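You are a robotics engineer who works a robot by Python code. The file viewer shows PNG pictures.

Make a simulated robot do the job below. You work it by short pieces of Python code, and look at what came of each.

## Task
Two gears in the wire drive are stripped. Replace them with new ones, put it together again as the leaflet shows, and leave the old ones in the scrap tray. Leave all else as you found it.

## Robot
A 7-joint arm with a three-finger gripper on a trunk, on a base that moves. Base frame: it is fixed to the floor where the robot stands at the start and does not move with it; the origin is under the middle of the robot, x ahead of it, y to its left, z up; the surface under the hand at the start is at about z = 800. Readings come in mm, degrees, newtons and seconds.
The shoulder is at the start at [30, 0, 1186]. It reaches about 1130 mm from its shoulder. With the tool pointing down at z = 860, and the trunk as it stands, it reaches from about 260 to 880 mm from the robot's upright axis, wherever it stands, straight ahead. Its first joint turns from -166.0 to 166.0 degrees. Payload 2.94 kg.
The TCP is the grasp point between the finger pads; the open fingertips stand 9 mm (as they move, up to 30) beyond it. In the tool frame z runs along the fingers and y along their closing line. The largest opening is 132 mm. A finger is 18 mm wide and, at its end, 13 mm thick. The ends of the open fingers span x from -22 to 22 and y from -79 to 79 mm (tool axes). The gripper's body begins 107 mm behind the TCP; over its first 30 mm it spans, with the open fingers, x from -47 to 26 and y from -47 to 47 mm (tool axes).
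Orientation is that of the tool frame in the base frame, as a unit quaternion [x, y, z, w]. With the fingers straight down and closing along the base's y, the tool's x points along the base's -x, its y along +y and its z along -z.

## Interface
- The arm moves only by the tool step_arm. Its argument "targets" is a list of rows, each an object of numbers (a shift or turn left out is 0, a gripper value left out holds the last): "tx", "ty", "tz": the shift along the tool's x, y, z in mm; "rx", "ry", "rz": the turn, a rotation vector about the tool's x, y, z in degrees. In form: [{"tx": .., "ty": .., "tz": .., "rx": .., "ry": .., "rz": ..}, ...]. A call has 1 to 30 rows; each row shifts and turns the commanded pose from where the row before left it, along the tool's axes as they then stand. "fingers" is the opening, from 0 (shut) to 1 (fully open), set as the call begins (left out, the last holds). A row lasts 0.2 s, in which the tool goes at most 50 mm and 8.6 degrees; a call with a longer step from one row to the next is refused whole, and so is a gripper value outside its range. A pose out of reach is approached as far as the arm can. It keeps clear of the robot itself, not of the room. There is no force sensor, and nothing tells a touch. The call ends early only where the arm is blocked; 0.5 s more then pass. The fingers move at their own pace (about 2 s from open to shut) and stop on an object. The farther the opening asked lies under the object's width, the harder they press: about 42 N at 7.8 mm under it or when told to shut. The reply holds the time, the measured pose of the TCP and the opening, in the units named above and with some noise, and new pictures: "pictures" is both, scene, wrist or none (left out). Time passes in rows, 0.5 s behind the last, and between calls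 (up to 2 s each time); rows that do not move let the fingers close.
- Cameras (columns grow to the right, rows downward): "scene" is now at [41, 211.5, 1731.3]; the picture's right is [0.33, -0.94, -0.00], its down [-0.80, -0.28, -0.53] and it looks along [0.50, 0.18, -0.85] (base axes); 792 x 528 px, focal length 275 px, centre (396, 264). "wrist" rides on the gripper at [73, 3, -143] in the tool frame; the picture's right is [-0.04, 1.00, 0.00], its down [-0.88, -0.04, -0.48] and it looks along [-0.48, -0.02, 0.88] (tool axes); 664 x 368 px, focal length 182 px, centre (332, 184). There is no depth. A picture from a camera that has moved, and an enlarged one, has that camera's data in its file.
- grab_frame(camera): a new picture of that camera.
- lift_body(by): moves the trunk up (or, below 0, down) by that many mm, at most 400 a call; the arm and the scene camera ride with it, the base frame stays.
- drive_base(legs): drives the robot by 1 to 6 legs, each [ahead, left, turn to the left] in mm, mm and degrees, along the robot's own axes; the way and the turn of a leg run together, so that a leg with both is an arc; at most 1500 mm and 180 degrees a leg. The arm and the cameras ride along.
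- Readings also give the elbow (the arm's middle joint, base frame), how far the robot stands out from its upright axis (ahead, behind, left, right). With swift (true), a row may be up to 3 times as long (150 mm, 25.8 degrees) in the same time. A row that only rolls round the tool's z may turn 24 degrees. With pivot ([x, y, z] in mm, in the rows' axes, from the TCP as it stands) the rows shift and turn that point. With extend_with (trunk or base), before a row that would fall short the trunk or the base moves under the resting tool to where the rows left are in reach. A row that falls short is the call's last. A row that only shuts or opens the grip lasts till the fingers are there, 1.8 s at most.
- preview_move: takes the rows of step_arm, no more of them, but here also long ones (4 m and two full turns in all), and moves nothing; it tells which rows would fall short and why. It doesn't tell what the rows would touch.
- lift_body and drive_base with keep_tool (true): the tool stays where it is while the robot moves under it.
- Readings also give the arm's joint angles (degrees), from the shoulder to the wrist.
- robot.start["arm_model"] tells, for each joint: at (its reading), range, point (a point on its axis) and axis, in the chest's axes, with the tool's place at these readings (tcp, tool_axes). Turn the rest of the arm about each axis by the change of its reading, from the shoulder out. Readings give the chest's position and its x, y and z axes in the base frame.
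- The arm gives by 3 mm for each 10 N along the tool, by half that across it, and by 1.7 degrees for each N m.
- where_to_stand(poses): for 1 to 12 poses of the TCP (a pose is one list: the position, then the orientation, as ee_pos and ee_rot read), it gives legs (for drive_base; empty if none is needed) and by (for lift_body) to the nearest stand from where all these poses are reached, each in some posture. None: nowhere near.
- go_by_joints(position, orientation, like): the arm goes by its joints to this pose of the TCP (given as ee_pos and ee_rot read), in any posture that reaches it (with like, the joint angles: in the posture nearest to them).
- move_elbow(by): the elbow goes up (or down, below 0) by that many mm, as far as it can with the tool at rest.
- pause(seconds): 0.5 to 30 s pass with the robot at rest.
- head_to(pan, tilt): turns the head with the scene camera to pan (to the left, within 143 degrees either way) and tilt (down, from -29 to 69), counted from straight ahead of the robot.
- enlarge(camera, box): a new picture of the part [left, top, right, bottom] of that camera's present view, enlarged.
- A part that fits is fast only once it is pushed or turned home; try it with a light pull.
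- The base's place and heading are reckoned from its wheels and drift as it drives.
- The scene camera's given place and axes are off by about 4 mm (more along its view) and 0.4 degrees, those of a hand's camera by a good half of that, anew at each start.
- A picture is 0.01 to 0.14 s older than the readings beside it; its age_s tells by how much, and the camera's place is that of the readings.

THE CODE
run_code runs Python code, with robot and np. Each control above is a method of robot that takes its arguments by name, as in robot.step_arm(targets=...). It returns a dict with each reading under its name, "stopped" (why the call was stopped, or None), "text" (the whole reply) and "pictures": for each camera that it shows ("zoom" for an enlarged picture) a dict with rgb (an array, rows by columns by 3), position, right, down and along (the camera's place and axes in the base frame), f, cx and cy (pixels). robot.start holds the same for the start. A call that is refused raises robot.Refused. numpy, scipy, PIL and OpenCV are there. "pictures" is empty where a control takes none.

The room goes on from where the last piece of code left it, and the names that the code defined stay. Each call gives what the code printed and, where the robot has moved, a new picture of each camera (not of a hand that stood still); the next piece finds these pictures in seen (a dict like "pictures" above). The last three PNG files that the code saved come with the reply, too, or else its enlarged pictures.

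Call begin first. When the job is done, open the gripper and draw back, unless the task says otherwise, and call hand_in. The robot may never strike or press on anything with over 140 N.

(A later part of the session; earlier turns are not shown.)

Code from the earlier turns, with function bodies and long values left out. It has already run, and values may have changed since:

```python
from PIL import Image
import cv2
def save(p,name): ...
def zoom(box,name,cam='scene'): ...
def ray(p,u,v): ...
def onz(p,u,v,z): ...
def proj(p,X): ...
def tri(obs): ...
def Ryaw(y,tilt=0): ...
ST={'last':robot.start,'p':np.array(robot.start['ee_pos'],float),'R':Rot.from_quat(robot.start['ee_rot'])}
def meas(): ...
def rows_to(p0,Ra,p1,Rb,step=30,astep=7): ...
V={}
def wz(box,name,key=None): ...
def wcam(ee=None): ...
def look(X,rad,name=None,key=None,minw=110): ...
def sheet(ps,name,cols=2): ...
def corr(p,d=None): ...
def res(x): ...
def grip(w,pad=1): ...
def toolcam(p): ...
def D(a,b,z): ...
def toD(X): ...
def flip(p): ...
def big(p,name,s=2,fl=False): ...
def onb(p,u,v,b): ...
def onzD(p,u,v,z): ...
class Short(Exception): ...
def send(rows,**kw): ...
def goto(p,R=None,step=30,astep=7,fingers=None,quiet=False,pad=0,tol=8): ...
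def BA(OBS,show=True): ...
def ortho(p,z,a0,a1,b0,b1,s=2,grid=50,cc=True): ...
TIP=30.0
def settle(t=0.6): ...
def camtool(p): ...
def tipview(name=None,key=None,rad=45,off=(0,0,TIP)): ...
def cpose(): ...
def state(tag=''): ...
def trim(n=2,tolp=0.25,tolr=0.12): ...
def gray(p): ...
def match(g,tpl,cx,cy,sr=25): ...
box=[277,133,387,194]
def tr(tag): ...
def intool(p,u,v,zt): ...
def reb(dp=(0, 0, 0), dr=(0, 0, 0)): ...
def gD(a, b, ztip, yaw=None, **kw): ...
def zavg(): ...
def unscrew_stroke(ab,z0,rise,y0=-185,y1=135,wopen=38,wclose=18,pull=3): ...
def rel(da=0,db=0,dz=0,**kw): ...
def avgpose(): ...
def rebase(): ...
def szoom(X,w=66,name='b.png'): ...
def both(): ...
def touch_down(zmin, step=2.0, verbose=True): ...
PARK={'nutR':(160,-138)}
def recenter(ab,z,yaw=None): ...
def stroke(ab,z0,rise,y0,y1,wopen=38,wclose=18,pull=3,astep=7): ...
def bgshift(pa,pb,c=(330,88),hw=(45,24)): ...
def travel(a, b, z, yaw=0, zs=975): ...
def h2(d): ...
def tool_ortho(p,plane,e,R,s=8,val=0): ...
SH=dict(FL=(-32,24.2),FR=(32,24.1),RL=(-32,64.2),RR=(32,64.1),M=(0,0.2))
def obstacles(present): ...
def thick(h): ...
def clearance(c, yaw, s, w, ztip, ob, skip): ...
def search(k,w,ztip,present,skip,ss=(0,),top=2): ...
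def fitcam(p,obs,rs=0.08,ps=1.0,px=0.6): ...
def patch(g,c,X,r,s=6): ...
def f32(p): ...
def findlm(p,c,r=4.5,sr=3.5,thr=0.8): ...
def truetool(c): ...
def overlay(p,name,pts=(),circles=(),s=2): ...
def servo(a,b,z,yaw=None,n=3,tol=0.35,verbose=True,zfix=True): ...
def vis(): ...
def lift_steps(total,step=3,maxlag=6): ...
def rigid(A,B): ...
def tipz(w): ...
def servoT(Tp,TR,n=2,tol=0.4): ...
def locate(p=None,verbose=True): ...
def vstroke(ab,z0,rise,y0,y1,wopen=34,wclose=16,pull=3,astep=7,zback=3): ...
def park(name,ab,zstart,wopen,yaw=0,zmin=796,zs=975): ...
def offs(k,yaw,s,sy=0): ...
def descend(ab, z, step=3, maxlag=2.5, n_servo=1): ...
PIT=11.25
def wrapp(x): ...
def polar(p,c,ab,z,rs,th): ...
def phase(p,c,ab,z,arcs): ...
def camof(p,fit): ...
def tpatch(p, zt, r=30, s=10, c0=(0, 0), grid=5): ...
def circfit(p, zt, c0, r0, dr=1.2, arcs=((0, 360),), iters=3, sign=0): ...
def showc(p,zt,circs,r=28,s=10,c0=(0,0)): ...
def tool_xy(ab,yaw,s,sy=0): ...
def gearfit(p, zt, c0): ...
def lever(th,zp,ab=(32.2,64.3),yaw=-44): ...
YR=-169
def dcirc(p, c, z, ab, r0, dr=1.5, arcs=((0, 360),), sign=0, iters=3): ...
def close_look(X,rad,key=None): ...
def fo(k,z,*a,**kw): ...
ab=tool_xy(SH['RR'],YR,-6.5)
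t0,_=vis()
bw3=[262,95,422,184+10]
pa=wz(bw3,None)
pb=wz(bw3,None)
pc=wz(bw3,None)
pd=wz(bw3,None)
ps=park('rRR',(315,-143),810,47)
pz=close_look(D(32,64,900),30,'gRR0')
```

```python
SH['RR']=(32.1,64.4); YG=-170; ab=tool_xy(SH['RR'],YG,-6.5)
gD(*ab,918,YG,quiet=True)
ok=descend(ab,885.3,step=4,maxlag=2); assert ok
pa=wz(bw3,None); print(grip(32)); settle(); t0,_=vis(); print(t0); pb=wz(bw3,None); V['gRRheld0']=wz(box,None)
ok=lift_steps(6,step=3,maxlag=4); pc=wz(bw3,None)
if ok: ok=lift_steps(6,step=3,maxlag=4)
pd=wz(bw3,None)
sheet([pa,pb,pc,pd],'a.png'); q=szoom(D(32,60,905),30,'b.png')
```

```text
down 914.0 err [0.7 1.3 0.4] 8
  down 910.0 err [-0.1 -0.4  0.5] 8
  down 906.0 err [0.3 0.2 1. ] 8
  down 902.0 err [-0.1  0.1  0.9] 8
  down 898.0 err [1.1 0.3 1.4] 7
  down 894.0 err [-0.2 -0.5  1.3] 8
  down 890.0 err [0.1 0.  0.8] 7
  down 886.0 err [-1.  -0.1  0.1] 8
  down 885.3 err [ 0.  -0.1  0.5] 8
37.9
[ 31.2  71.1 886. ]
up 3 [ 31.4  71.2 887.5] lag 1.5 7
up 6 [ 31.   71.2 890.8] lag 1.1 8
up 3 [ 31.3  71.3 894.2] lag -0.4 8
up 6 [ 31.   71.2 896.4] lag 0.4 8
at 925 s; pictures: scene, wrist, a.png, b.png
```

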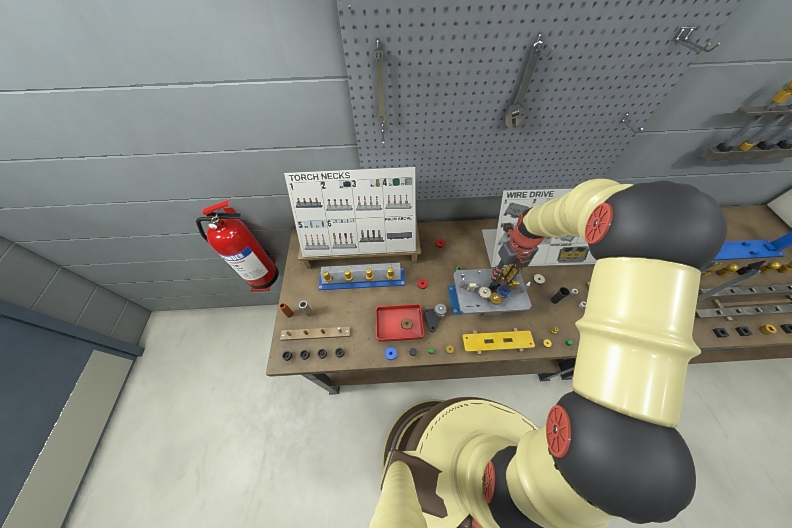

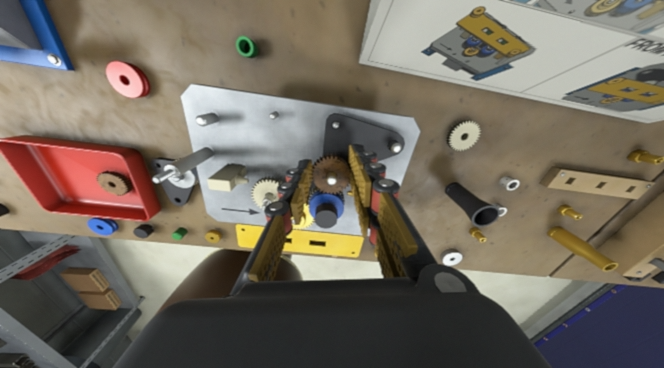

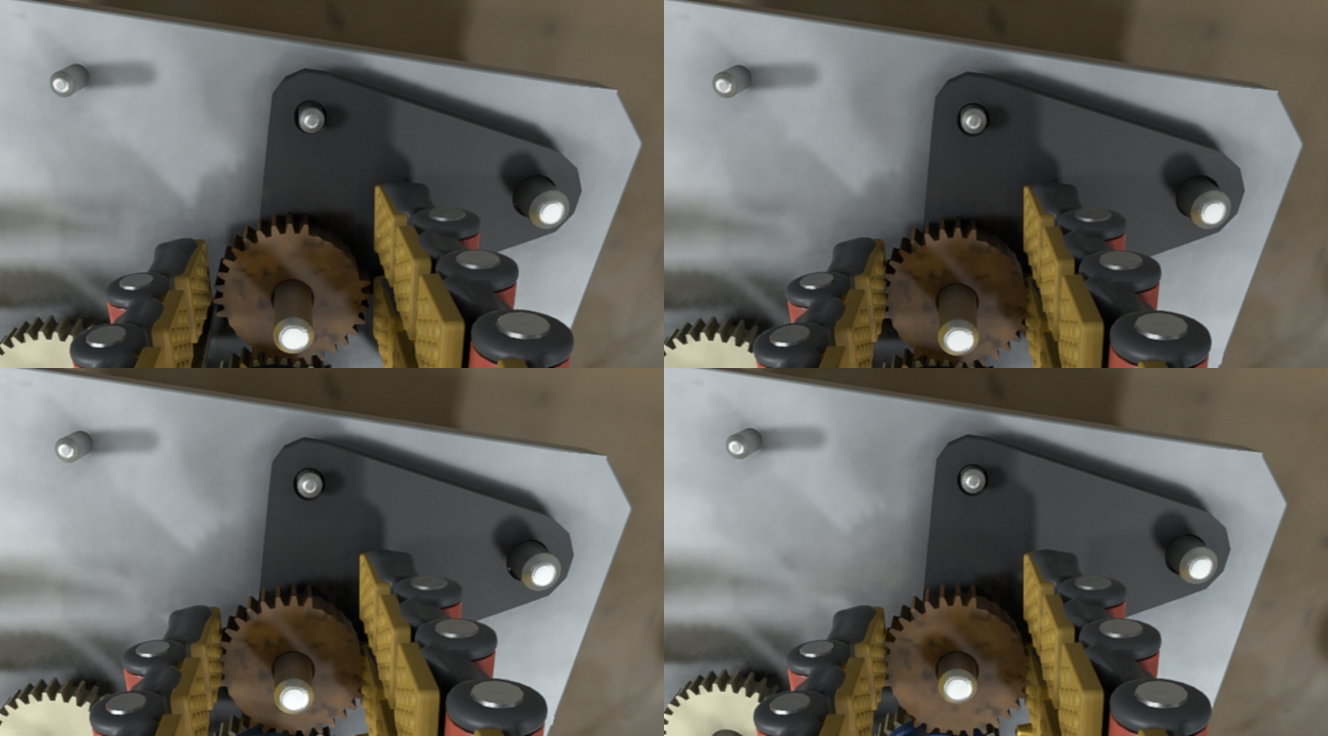

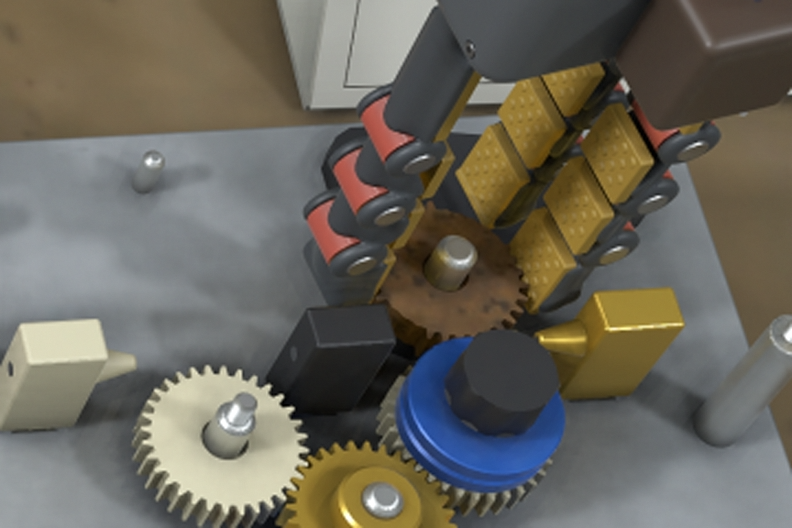

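```python
ok=lift_steps(12,step=3,maxlag=4); pa=wz(bw3,None); assert ok
ok=lift_steps(12,step=4,maxlag=4); rel(dz=12,step=6); pb=wz(bw3,None)
q=szoom(D(32,60,905),30,'b.png'); sheet([pa,pb],'a.png')
```

```text
up 3 [ 31.3  71.6 900.2] lag -0.8 7
up 6 [ 30.8  71.7 904.1] lag -1.6 7
up 9 [ 31.3  71.3 906.9] lag -1.5 8
up 12 [ 30.9  71.2 909.2] lag -0.8 8
up 4 [ 30.8  71.2 912.4] lag 0.8 10
up 8 [ 31.2  69.6 917.1] lag 0.1 8
up 12 [ 31.6  70.4 920.9] lag 0.4 9
at 929 s; pictures: scene, wrist, b.png, a.png
```

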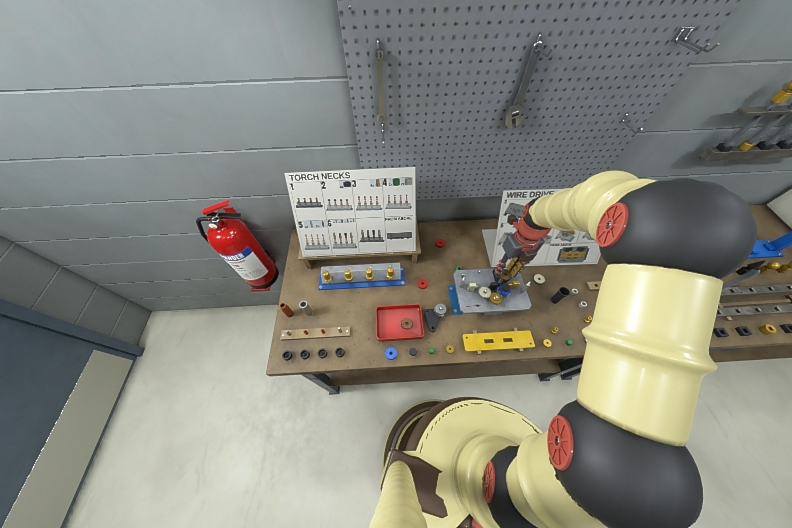

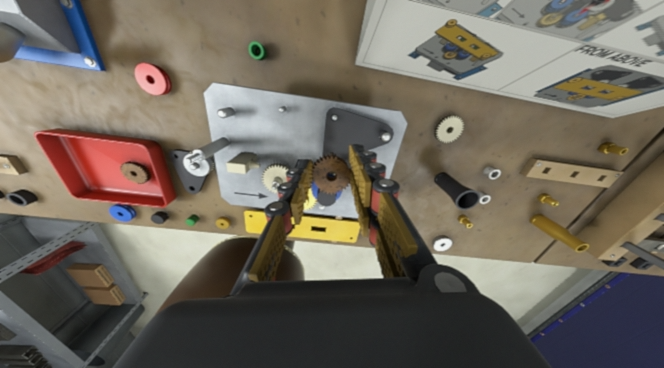

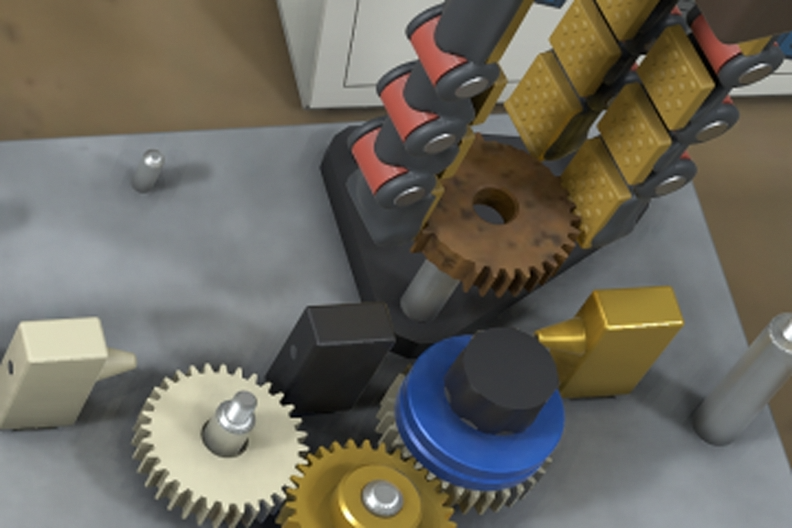

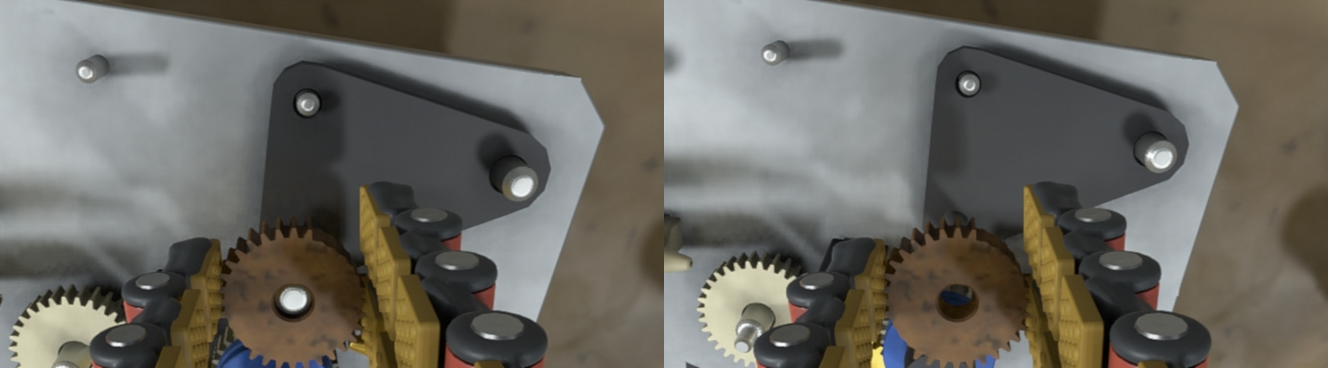

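```python
travel(-362,-37,845,-90); pa=wz([182,40,482,226],None); state()
gD(-362,-37,814,-90,quiet=True,step=12); z=touch_down(798,verbose=False); print(z); assert z is not None
rel(dz=2.2); grip(50); settle(); rel(dz=40,step=10); settle(); pb=wz([182,40,482,226],None)
travel(32,60,945,-169); grip(60); settle()
pz=close_look(D(32,50,895),32,'FRphase')
print('FR',phase(pz,pz['fit'],SH['FR'],894,[(45,90),(90,135),(67.5,112.5)]))
overlay(pz,'b.png',circles=[(*SH['FR'],894,21.25),(*SH['RR'],914.5,3)])
travel(205,100,900,0); settle(); pc=wz([182,40,482,226],None,'ng2a')
sheet([pa,pb,pc],'a.png'); Image.fromarray(ortho(pc,810,120,300,0,200,4,10)).save('c.png')
```

```text
tip [-363.38  -37.28  843.7 ] -cmd [-1.38 -0.28 -1.3 ] roterr [-0.09  0.   -0.31] | read-cmd [-0.37 -0.89 -1.1 ] w 37.9
805.5584978754036
locate 13 / 14 rms 0.73 tip [ 33.42  62.56 945.46] -cmd [1.42 2.56 0.46] rot [ 0.17  0.02 -0.26]
FR [(5.07, 3.2), (3.91, 2.0), (5.16, 2.0)]
at 961 s; pictures: scene, wrist, b.png, a.png, c.png
```

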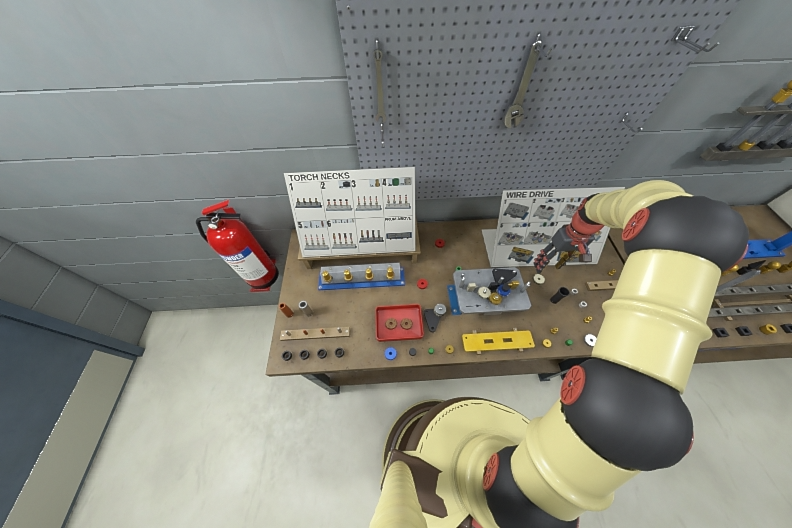

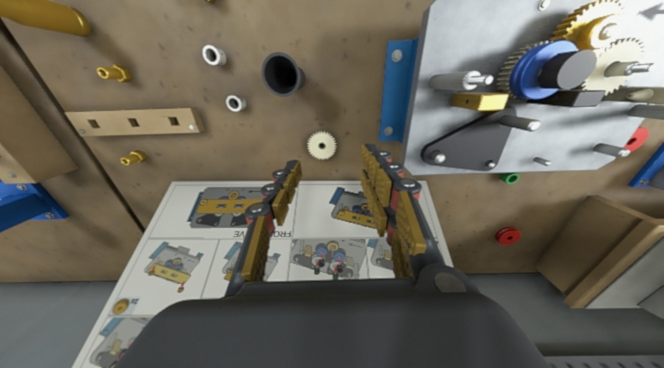

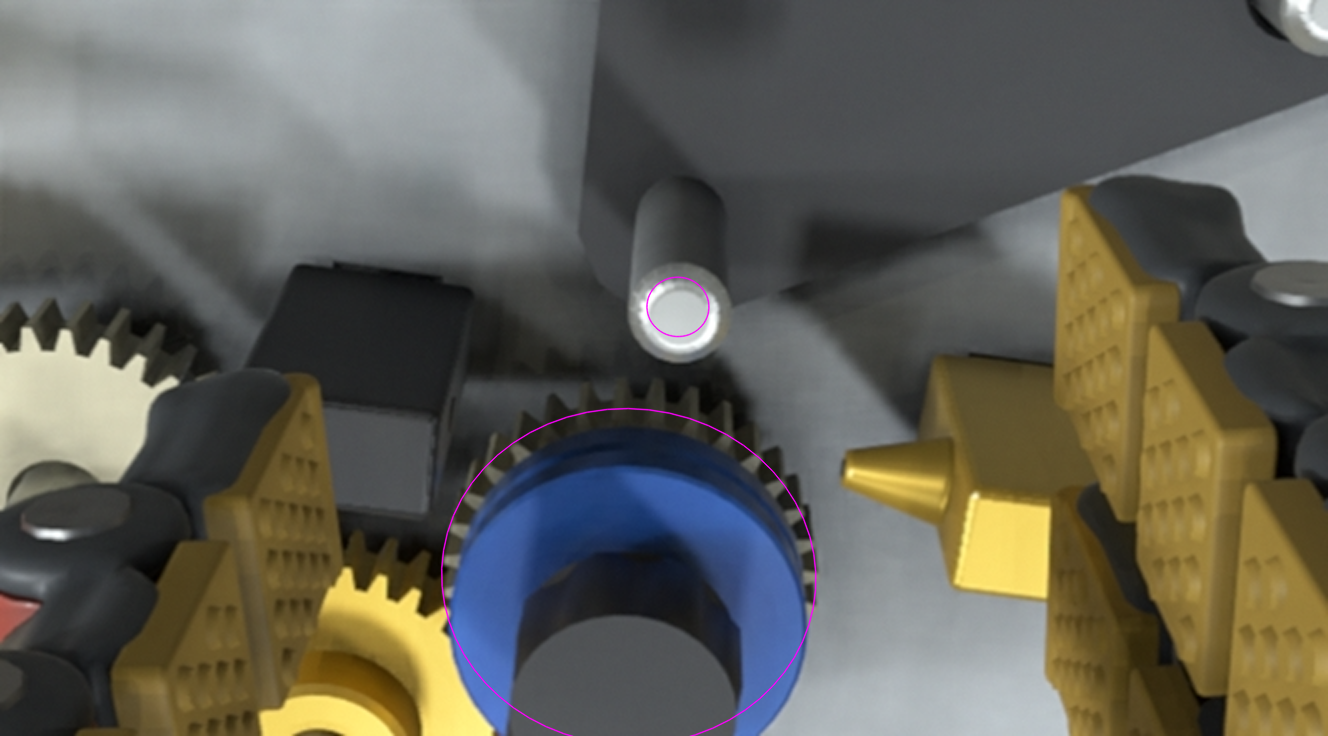

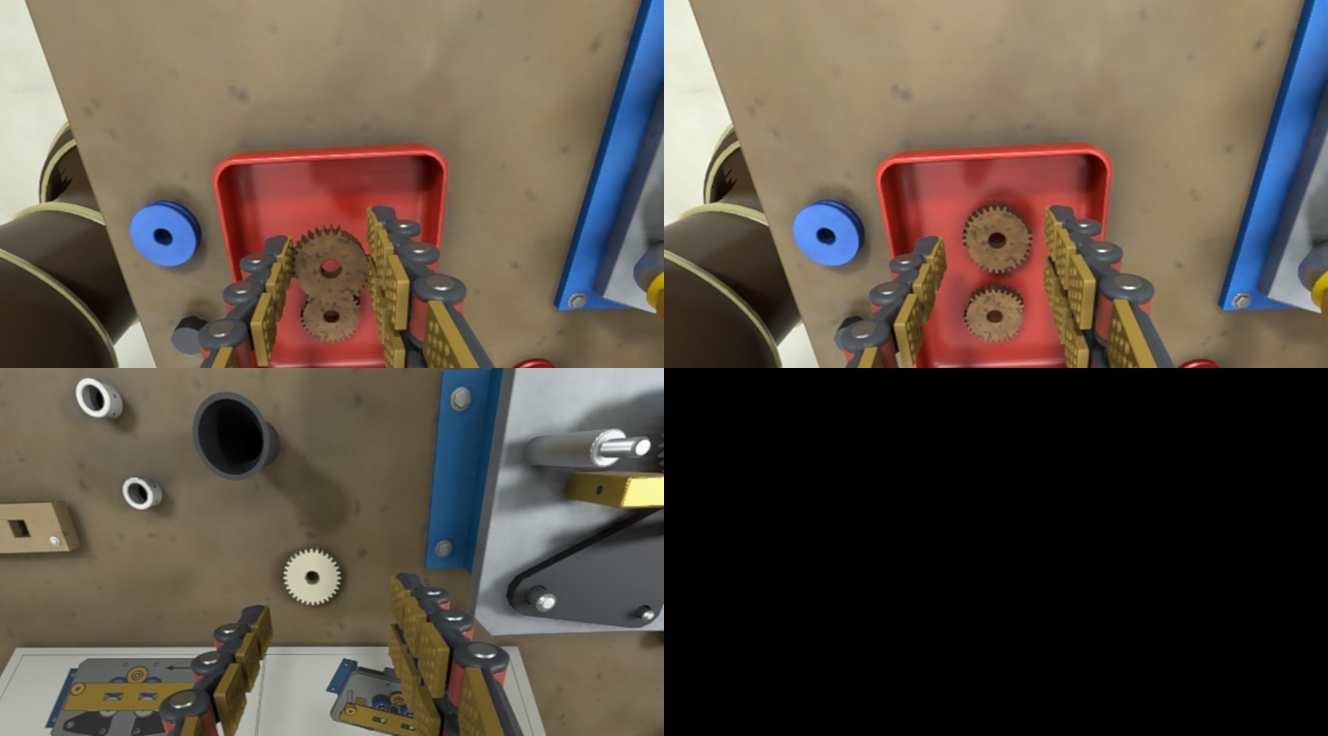

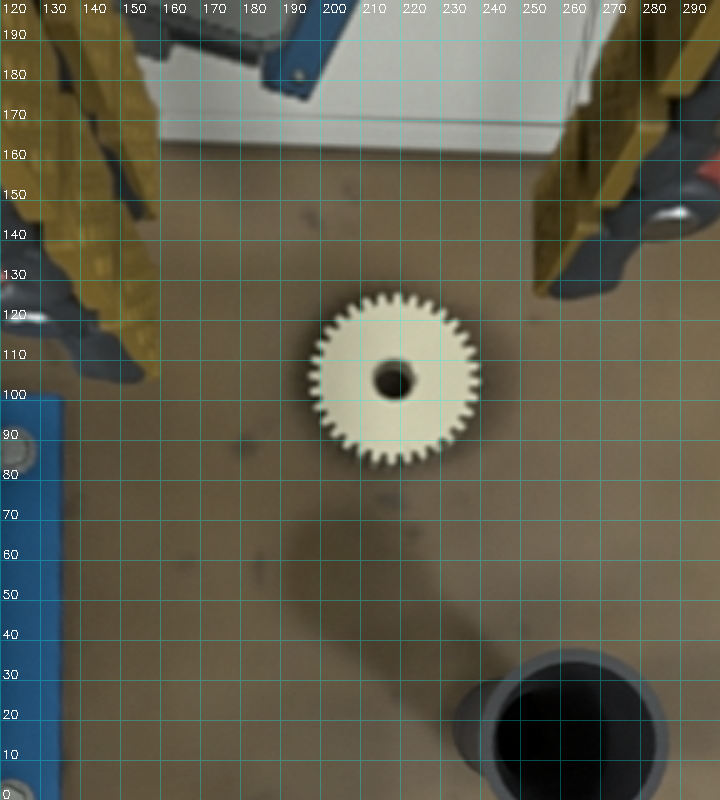

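```python
pz=V['FRphase']
im=ortho(dict(pz['fit'],rgb=pz['rgb']),894,5,60,15,55,20,0,cc=False)
im=np.clip(im.astype(float)*1.8,0,255).astype('uint8')
for k in range(-8,9):
    t=np.radians(90+k*PIT); c=SH['FR']
    q=[(int((c[0]+r*np.cos(t)-5)*20),int((55-c[1]-r*np.sin(t))*20)) for r in(21.5,23.5)]; cv2.line(im,q[0],q[1],(255,0,255),1)
Image.fromarray(im).save('a.png')
NG2=(218.6,105.5); gD(*tool_xy(NG2,0,-6.5),835,0,quiet=True,step=12,fingers=53/132); settle(); state()
pg=wz(box,None,'ng2'); print(dcirc(pg,corr(pg),810,NG2,21.2,1.0)); 
e,R=camtool(pg); zt=(e[2]-810); c,ph,n,q=gearfit(pg,zt,(-6.5,0)); print(c,ph,n,q,zt, toD(e+R.apply([*c,zt])))
Image.fromarray(showc(pg,zt,[(c,6),(c,21.25)],c0=c)).save('b.png')
```

```text
tip [218.35  98.9  837.14] -cmd [-0.25 -0.1   2.14] roterr [-0.05 -0.13  0.31] | read-cmd [1.02 0.78 1.7 ] w 53.1
(array([218.7, 105.9]), 21.3, 0.12)
[-7.1 -0.3] 2.5115791552891475 16 0.04333605011855976 57.14329035101298 [218.7 105.9 810. ]
at 963 s; pictures: scene, wrist, a.png, b.png
```

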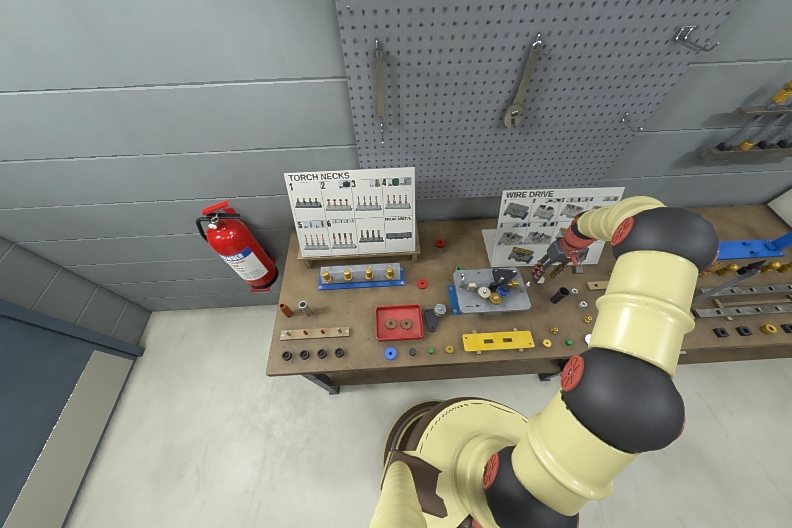

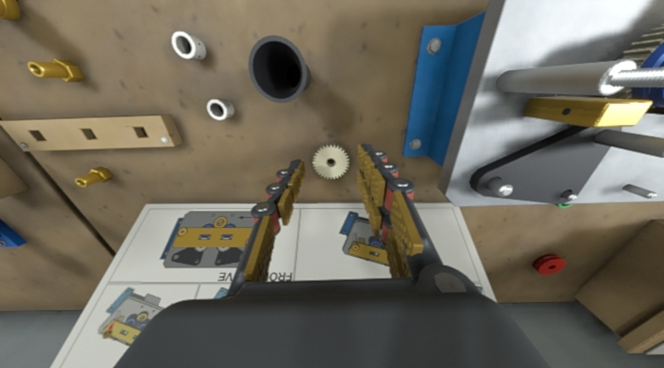

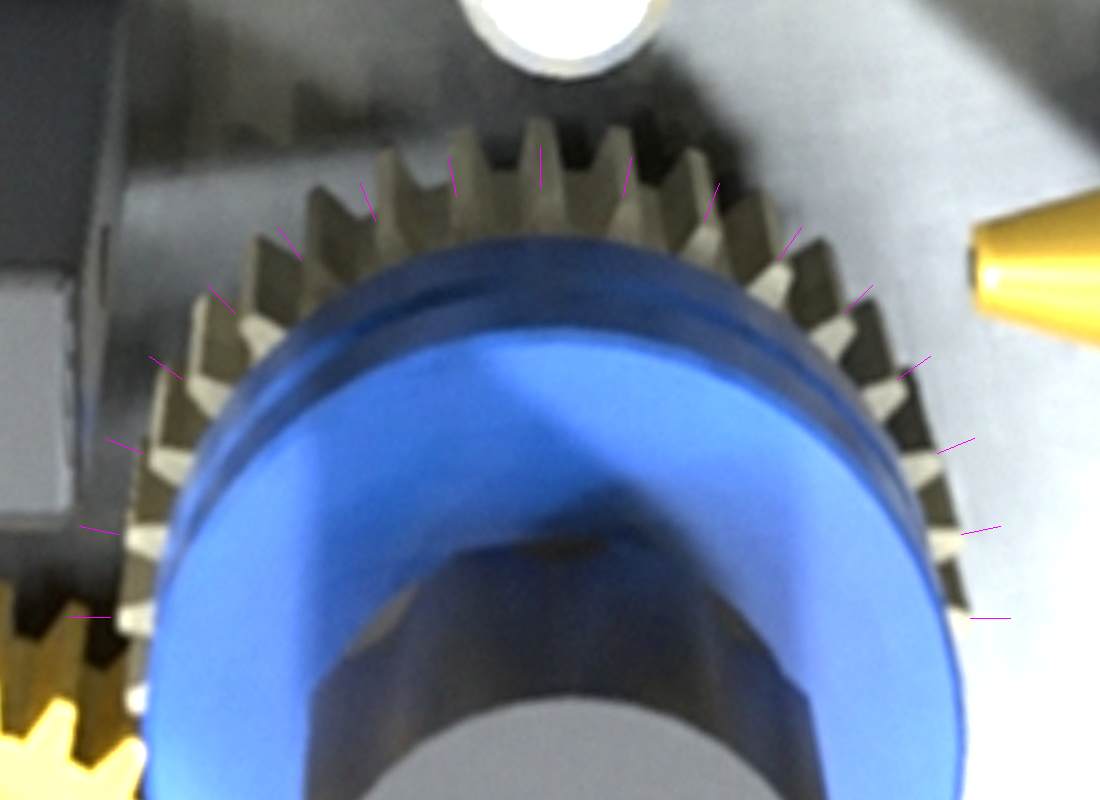

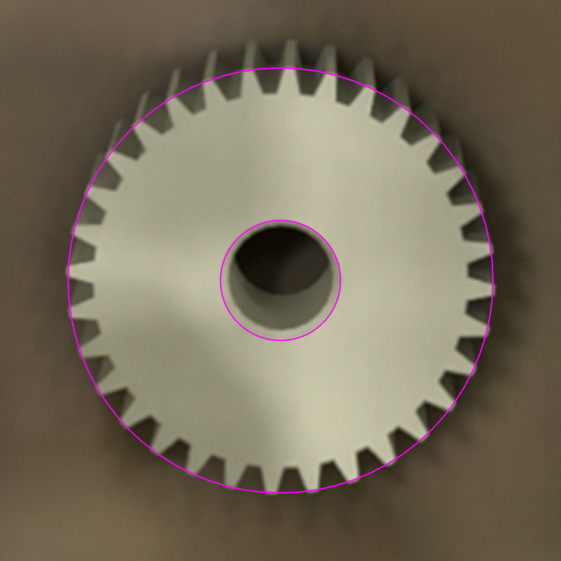

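```python
NG2=(218.7,105.9); ab=tool_xy(NG2,1.9,-6.5)
rebase(); gD(*ab,806,1.9,quiet=True,step=8); z=touch_down(795,step=1.5,verbose=False); print(z); assert z is not None
rel(dz=(z+1.5)-(ST['p'][2]-TIP)); settle(); state()
pa=wz(box,None); c,ph,n,q=gearfit(pa,20.8,(-6.5,0)); print(c,ph,n,q)
dv=ST['R'].apply([c[0]+6.5,c[1]-0.2,0]); goto(ST['p']+dv,quiet=True); settle(); state()
print(grip(44)); print(grip(32)); settle(); pa=wz(box,None)
rel(dz=6,step=3); rel(dz=30,step=10); settle(); pb=wz(box,None); V['ng2held']=pb
for p_ in (pa,pb): print(gearfit(p_,20.8,(-6.5,0)))
c,ph,_,_=gearfit(pb,20.8,(-6.5,0))
sheet([showc(pa,20.8,[(c,6),(c,21.25)],c0=(-4,0)),showc(pb,20.8,[(c,6),(c,21.25)],c0=(-4,0))],'a.png')
```

```text
798.6659524119393
 tip [219.18  97.8  801.97] -cmd [ 0.26 -1.61  1.8 ] roterr [-0.18  0.04 -0.09] | read-cmd [-0.24 -1.62 -0.57] w 53.1
[-7.7  0.1] 3.9194184309125775 16 0.023399419647923934
 tip [218.56  99.33 800.6 ] -cmd [-0.38 -1.23  0.43] roterr [-0.24  0.06 -0.18] | read-cmd [-0.11 -2.41 -0.37] w 53.1
43.9
39.4
(array([-6.6,  0.3]), 3.8985433331584023, 15, 0.06180312969917392)
(array([-6.7,  0.3]), 3.8144829083632303, 15, 0.08075498132167204)
at 975 s; pictures: scene, wrist, a.png
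```

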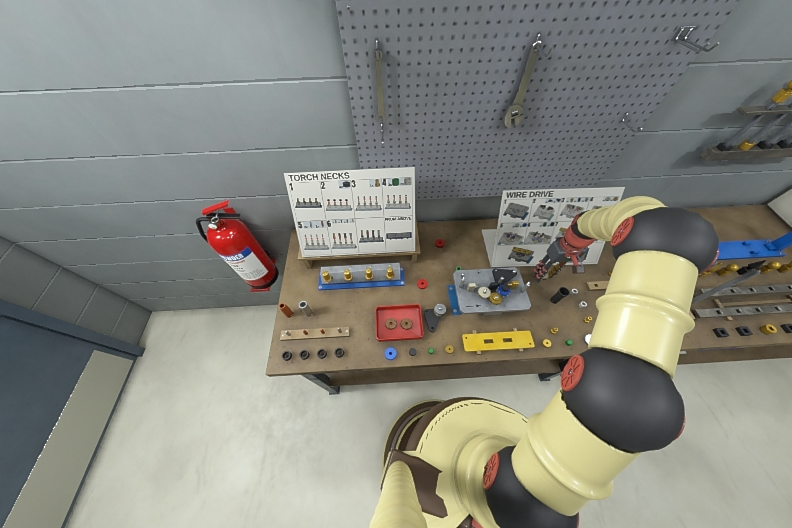

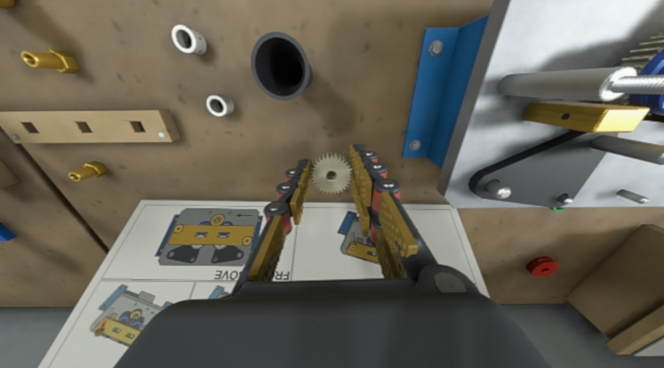

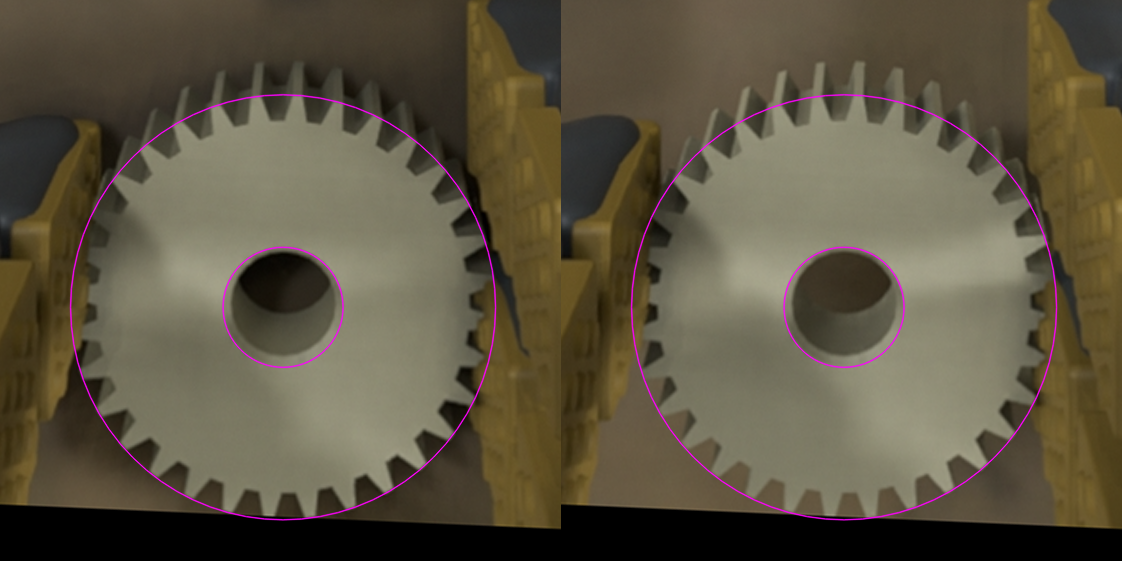

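```python
gD(218,90,975,quiet=True); gD(40,60,975,0,quiet=True)
SH['RR']=(32.1,64.3); ab=tool_xy(SH['RR'],YG,-6.85,0.3)
travel(*ab,940,YG); servo(*ab,940,n=1); gD(*ab,919,quiet=True,step=6); settle(); p,t=servo(*ab,919,n=3,tol=0.3)
pa=wz(box,None); print(gearfit(pa,21.3,(-6.8,0.3)))
pa['fit']=camof(pa,p['fit']); overlay(pa,'a.png',circles=[(*SH['RR'],914.5,3),(*SH['RR'],t[2]+8.7,6),(*SH['RR'],t[2]-1.3,5.4)]);
```

```text
servo 12 err [ 1.65 -0.95  1.11] rot [-0.12  0.07  0.11]
servo 11 err [-0.22  0.11  0.2 ] rot [-0.17  0.18  0.09]
servo 9 err [-0.42  0.39  0.15] rot [-0.16  0.15  0.13]
servo 8 err [-0.08 -0.41 -0.46] rot [-0.22  0.06  0.08]
servo 8 err [ 0.26  0.03 -0.27] rot [-0.23  0.05  0.12]
(array([-6.9,  0.3]), 3.9032461792361444, 15, 0.06122795061924873)
at 991 s; pictures: scene, wrist, a.png
```

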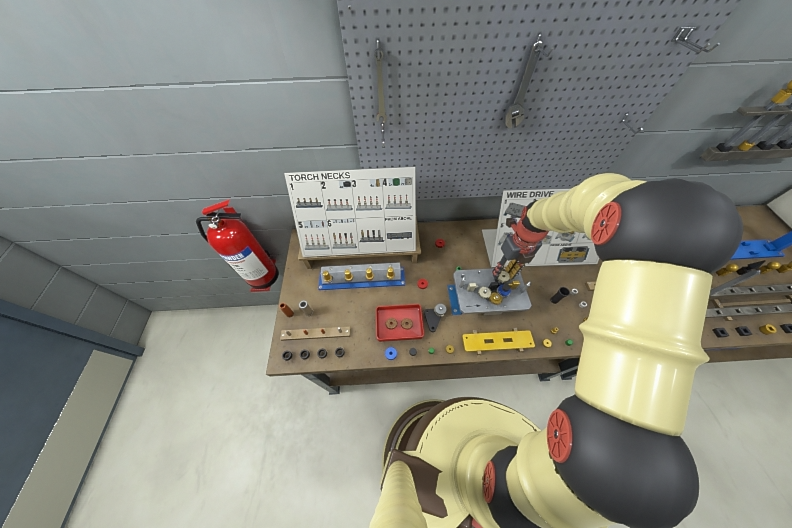

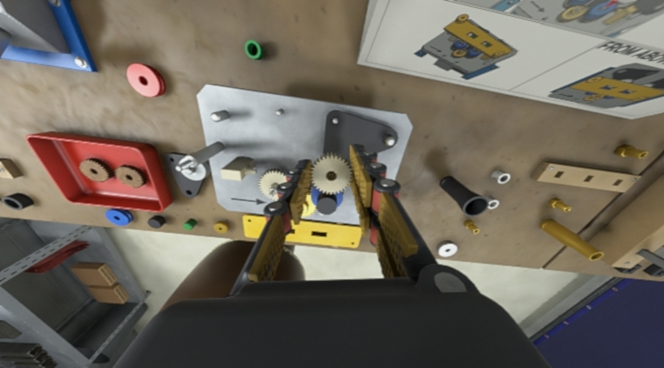

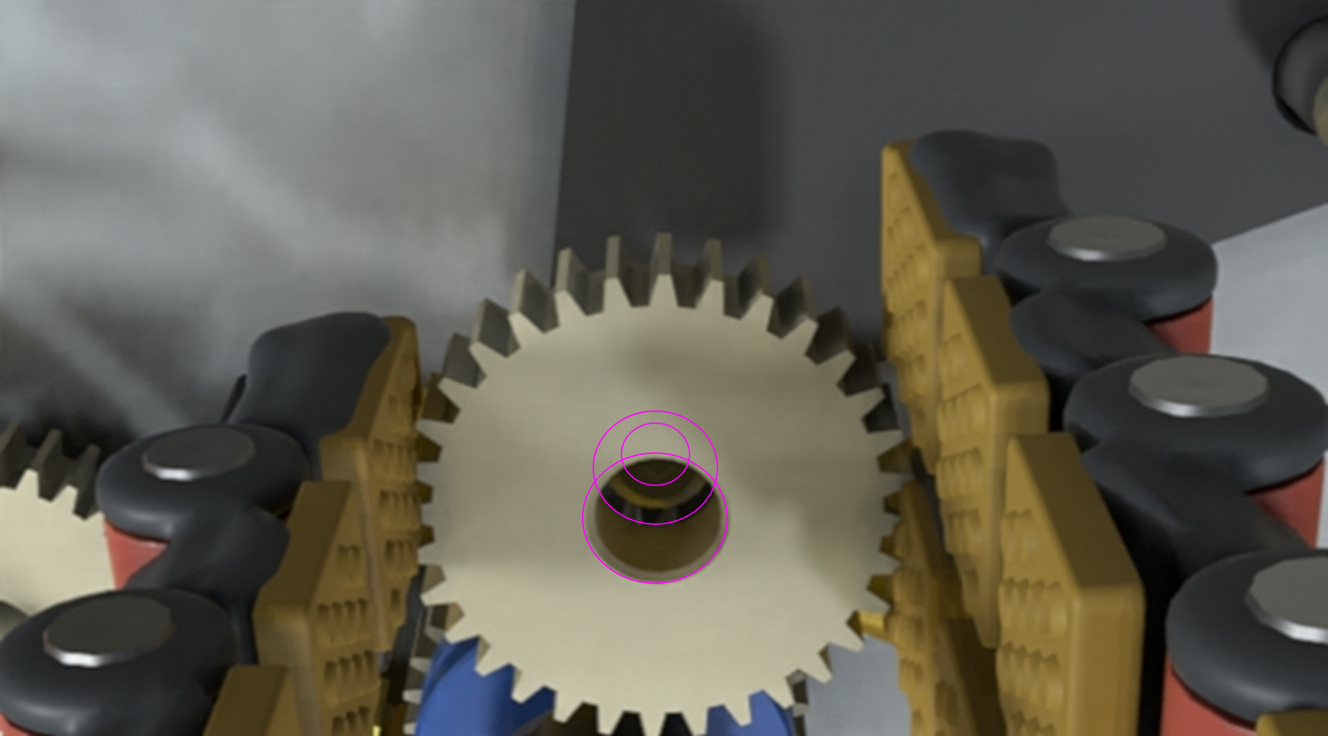

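```python
ok=descend(ab,903,step=2.5,maxlag=2.5); pa=wz(box,None)
if ok: ok=descend(ab,883.5,step=2.5,maxlag=3)
pb=wz(box,None); print(gearfit(pb,21.3,(-6.8,0.3)))
sheet([pa,pb],'a.png'); q=szoom(D(32,60,905),30,'b.png')
```

```text
down 916.5 err [-0.3 -0.5  0.3] 6
  down 914.0 err [ 0.  -0.1  1.4] 9
  down 911.5 err [ 0.1 -0.2  0.3] 8
  down 909.0 err [-0.5  0.2 -0.1] 8
  down 906.5 err [-0.4 -0.3  0.5] 8
  down 904.0 err [-0.4  0.1  0.4] 8
  down 903 err [-0.1  0.   0.8] 7
  down 900.5 err [-0.4  0.4  0.6] 7
  down 898.0 err [-0.2 -0.2  0.2] 8
  down 895.5 err [-0.1  0.1  0.1] 7
  down 893.0 err [-0.  -0.1 -0.2] 8
  down 890.5 err [0.3 0.2 0.8] 7
  down 888.0 err [0.3 0.1 0.2] 9
  down 885.5 err [ 0.1  0.6 -0.2] 8
  down 883.5 err [0.5 0.3 1.4] 8
(array([-6.9,  0.3]), 3.8731210184341025, 15, 0.03709367473749899)
at 1000 s; pictures: scene, wrist, a.png, b.png
```

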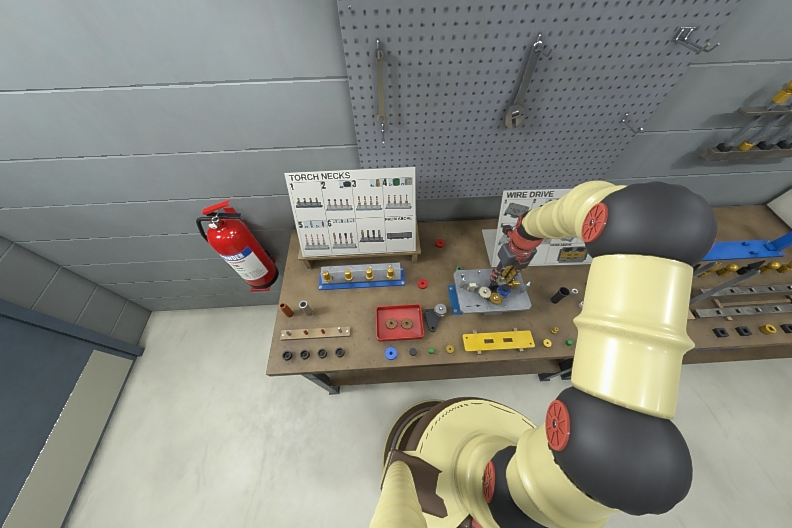

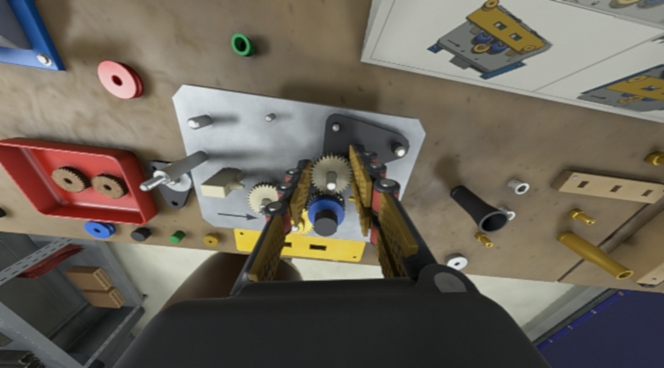

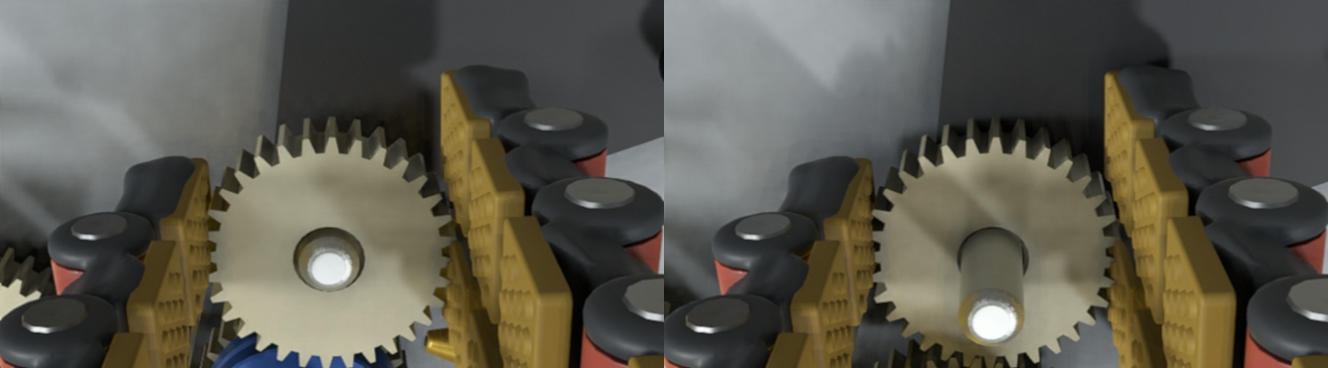

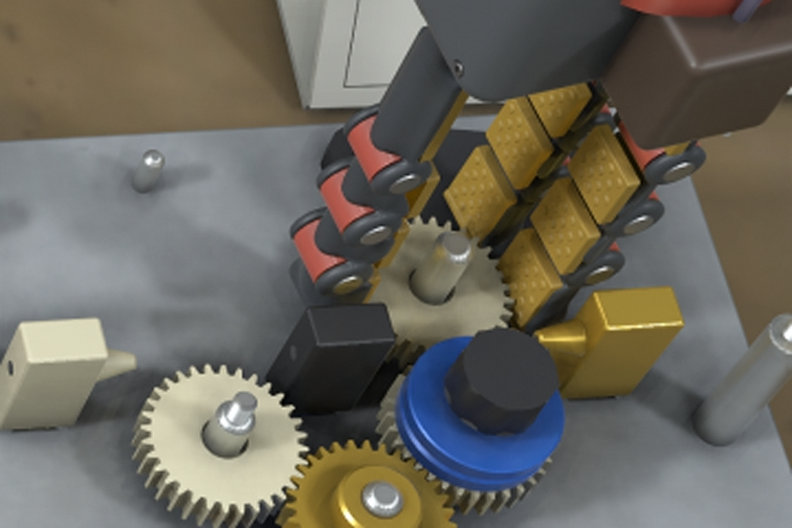

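```python
print(ST, SH, PARK)
print(state())
```

```text
{'last': {'stopped': None, 'text': "clock: 999.7\nee_pos: [595.7, 35.3, 913.2]\nee_rot: [0.958, 0.286, -0.001, 0.001]\nwidth: 39.4\njoint angles: [-3.6, 19.5, 35.7, 88.1, 0.0, 36.5, 150.3]\nelbow: [311.7, 18.8, 1490.4]\njoints allow a turn about the tool's z of: [20.0, -320.0]\ntrunk travel left (down, up): [-254.0, 286.0]\nrobot x, y, heading: [1.5, -0.5, 0.1]\nstands out: [684.0, 270.0, 300.0, 270.0]\nchest position: [6.2, 1.9, 1188.3]\nchest axes: [[1.0, 0.0, -0.0048], [0.0, 1.0, -0.0012], [0.0048, 0.0012, 1.0]]\nhead pan, tilt: [19.3, 57.9]", 'clock': 999.7, 'ee_pos': [595.7, 35.3, 913.2], 'ee_rot': [0.958, 0.286, -0.001, 0.001], 'width': 39.4, 'joint angles': [-3.6, 19.5, 35.7, 88.1, 0.0, 36.5, 150.3], 'elbow': [311.7, 18.8, 1490.4], "joints allow a turn about the tool's z of": [20.0, -320.0], 'trunk travel left (down, up)': [-254.0, 286.0], 'robot x, y, heading': [1.5, -0.5, 0.1], 'stands out': [684.0, 270.0, 300.0, 270.0], 'chest position': [6.2, 1.9, 1188.3], 'chest axes': [[1.0, 0.0, -0.0048], [0.0, 1.0, -0.0012], [0.0048, 0.0012, 1.0]], 'head pan, tilt': [19.3, 57.9], 'pictures': {}}, 'p': array([596.4,  37.4, 913.5]), 'R': Rotation.from_matrix(array([[ 0.8,  0.5,  0. ],
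                            [ 0.5, -0.8,  0. ],
                            [ 0. ,  0. , -1. ]])), 'yaw': -170.0} {'FL': (-32, 24.2), 'FR': (32, 24.1), 'RL': (-32, 64.2), 'RR': (32.1, 64.3), 'M': (0, 0.2)} {'nutR': (160, -138), 'nutL': (-165, -138), 'cover': (0, -120, np.float64(810.3536831704557)), 'cRL': (-225, -138), 'unit': (-213, -30), 'cFL': (-288, -138), 'cFL_z': np.float64(807.2626961822209), 'rFL': (-362, -138), 'rFL_z': np.float64(802.2370489472501), 'cRR': (238, -140), 'cRR_z': np.float64(798.8452994763318), 'rRR': (315, -143), 'rRR_z': np.float64(801.6468987529083)}
 tip [ 30.64  71.63 886.17] -cmd [0.03 0.64 2.67] roterr [-0.13  0.    0.12] | read-cmd [ 1.67 -1.53 -0.3 ] w 39.4
[ 30.6  71.6 886.2]
at 1000 s; pictures: none, as the robot has not moved
```

```python
rel(dz=1.5); pa=wz(box,None); print(grip(45)); settle(); pb=wz(box,None)
ok=lift_steps(36,step=4); pc=wz(box,None)
sheet([pa,pb,pc],'a.png')
```

```text
45.6
up 4 [ 30.4  70.3 889.2] lag 0.2 7
up 8 [ 30.3  70.7 893.3] lag 0.1 8
up 12 [ 30.   71.6 896.3] lag 1.1 8
up 16 [ 29.7  70.4 901.5] lag -0.1 8
up 20 [ 30.1  70.9 904.9] lag 0.5 8
up 24 [ 30.4  71.4 908.5] lag 0.9 8
up 28 [ 31.2  72.2 912.5] lag 0.9 8
up 32 [ 31.3  71.6 917.1] lag 0.3 8
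up 36 [ 31.8  71.8 920.9] lag 0.5 9
at 1007 s; pictures: scene, wrist, a.png
```

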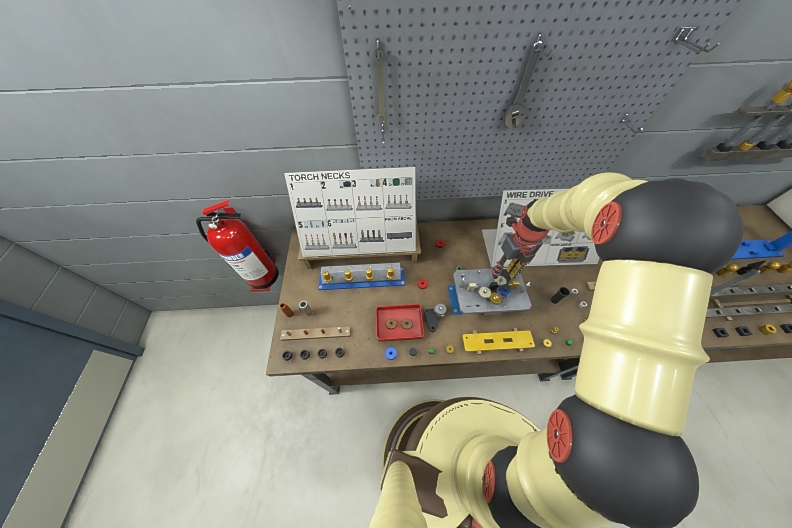

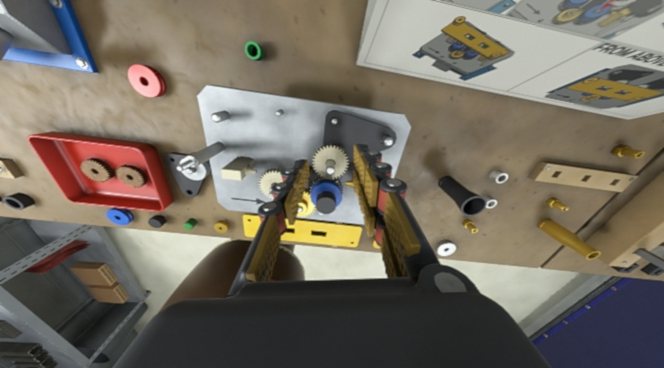

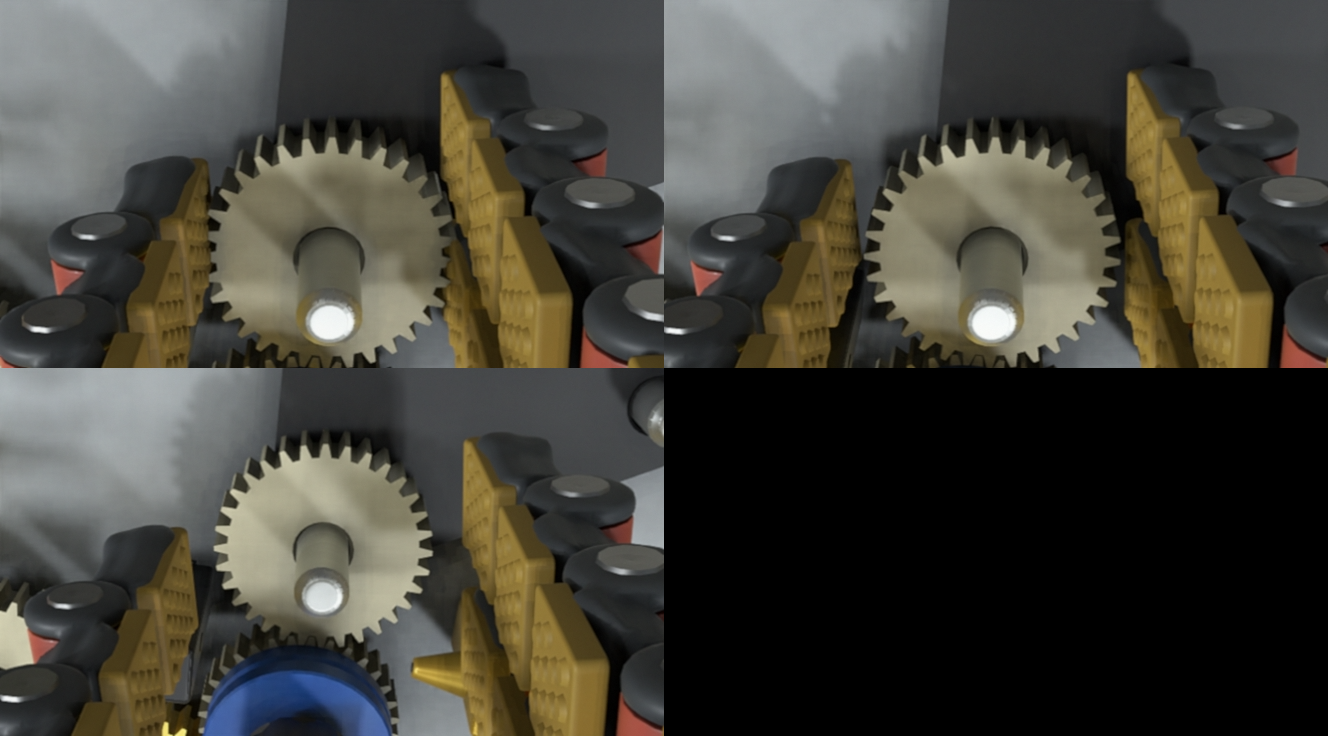

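```python
gD(30,70,1000,quiet=True); gD(-120,20,1010,-30,quiet=True); gD(-213,-31,1000,90,quiet=True); rebase(); settle()
q=szoom(D(0,45,890),40,'a.png')
c=robot.grab_frame(camera='scene')['pictures']['scene']
print(toD(np.array(c['position'])))
q=robot.enlarge(camera='scene',box=[480,180,615,270])['pictures']['zoom']; save(q,'b.png')
sheet([V['unitheld'],V['unitpark0']],'c.png')
print([k for k in V])
```

```text
[-353.  -369.1 1732.9]
['v1', 'c0', 'c1', 'c2', 'c3', 'c4', 'c5', 's1', 's1w', 't0', 't1', 't2', 'wide0', 'studR', 'nutRpark', 'nutLpark', 'cov0', 'cov1', 'covgrip', 'covgripR', 'covgripL', 'covR2', 'covL2', 'covR4', 'covL4', 'covR6', 'covL6', 'covR8', 'covL8', 'covR10', 'covL10', 'covpark', 'o0', 'o1', 'o2', 'o3', 'o4', 'o5', 'o6', 'gRLheld', 'shRL0', 'cRLpark', 'a0', 'a1', 'a2', 'a3', 'a4', 'unitheld', 'unitpark0', 'unitpark1', 'cFLheld', 'cFLpark0', 'cFLpark1', 'rFL0', 'rFLheld0', 'rFLheld1', 'rFLpark0', 'rFLpark1', 'gFL0', 'ng1', 'brass1', 'ng1held', 'gFLnew', 'cRRheld', 'cRRpark0', 'cRRpark1', 'rRR0', 'rRR1', 'now', 'rRRheld0', 'rRRpark0', 'rRRpark1', 'gRR0', 'gRRheld0', 'FRphase', 'ng2a', 'ng2', 'ng2held']
at 1017 s; pictures: scene, wrist, a.png, b.png, c.png
```

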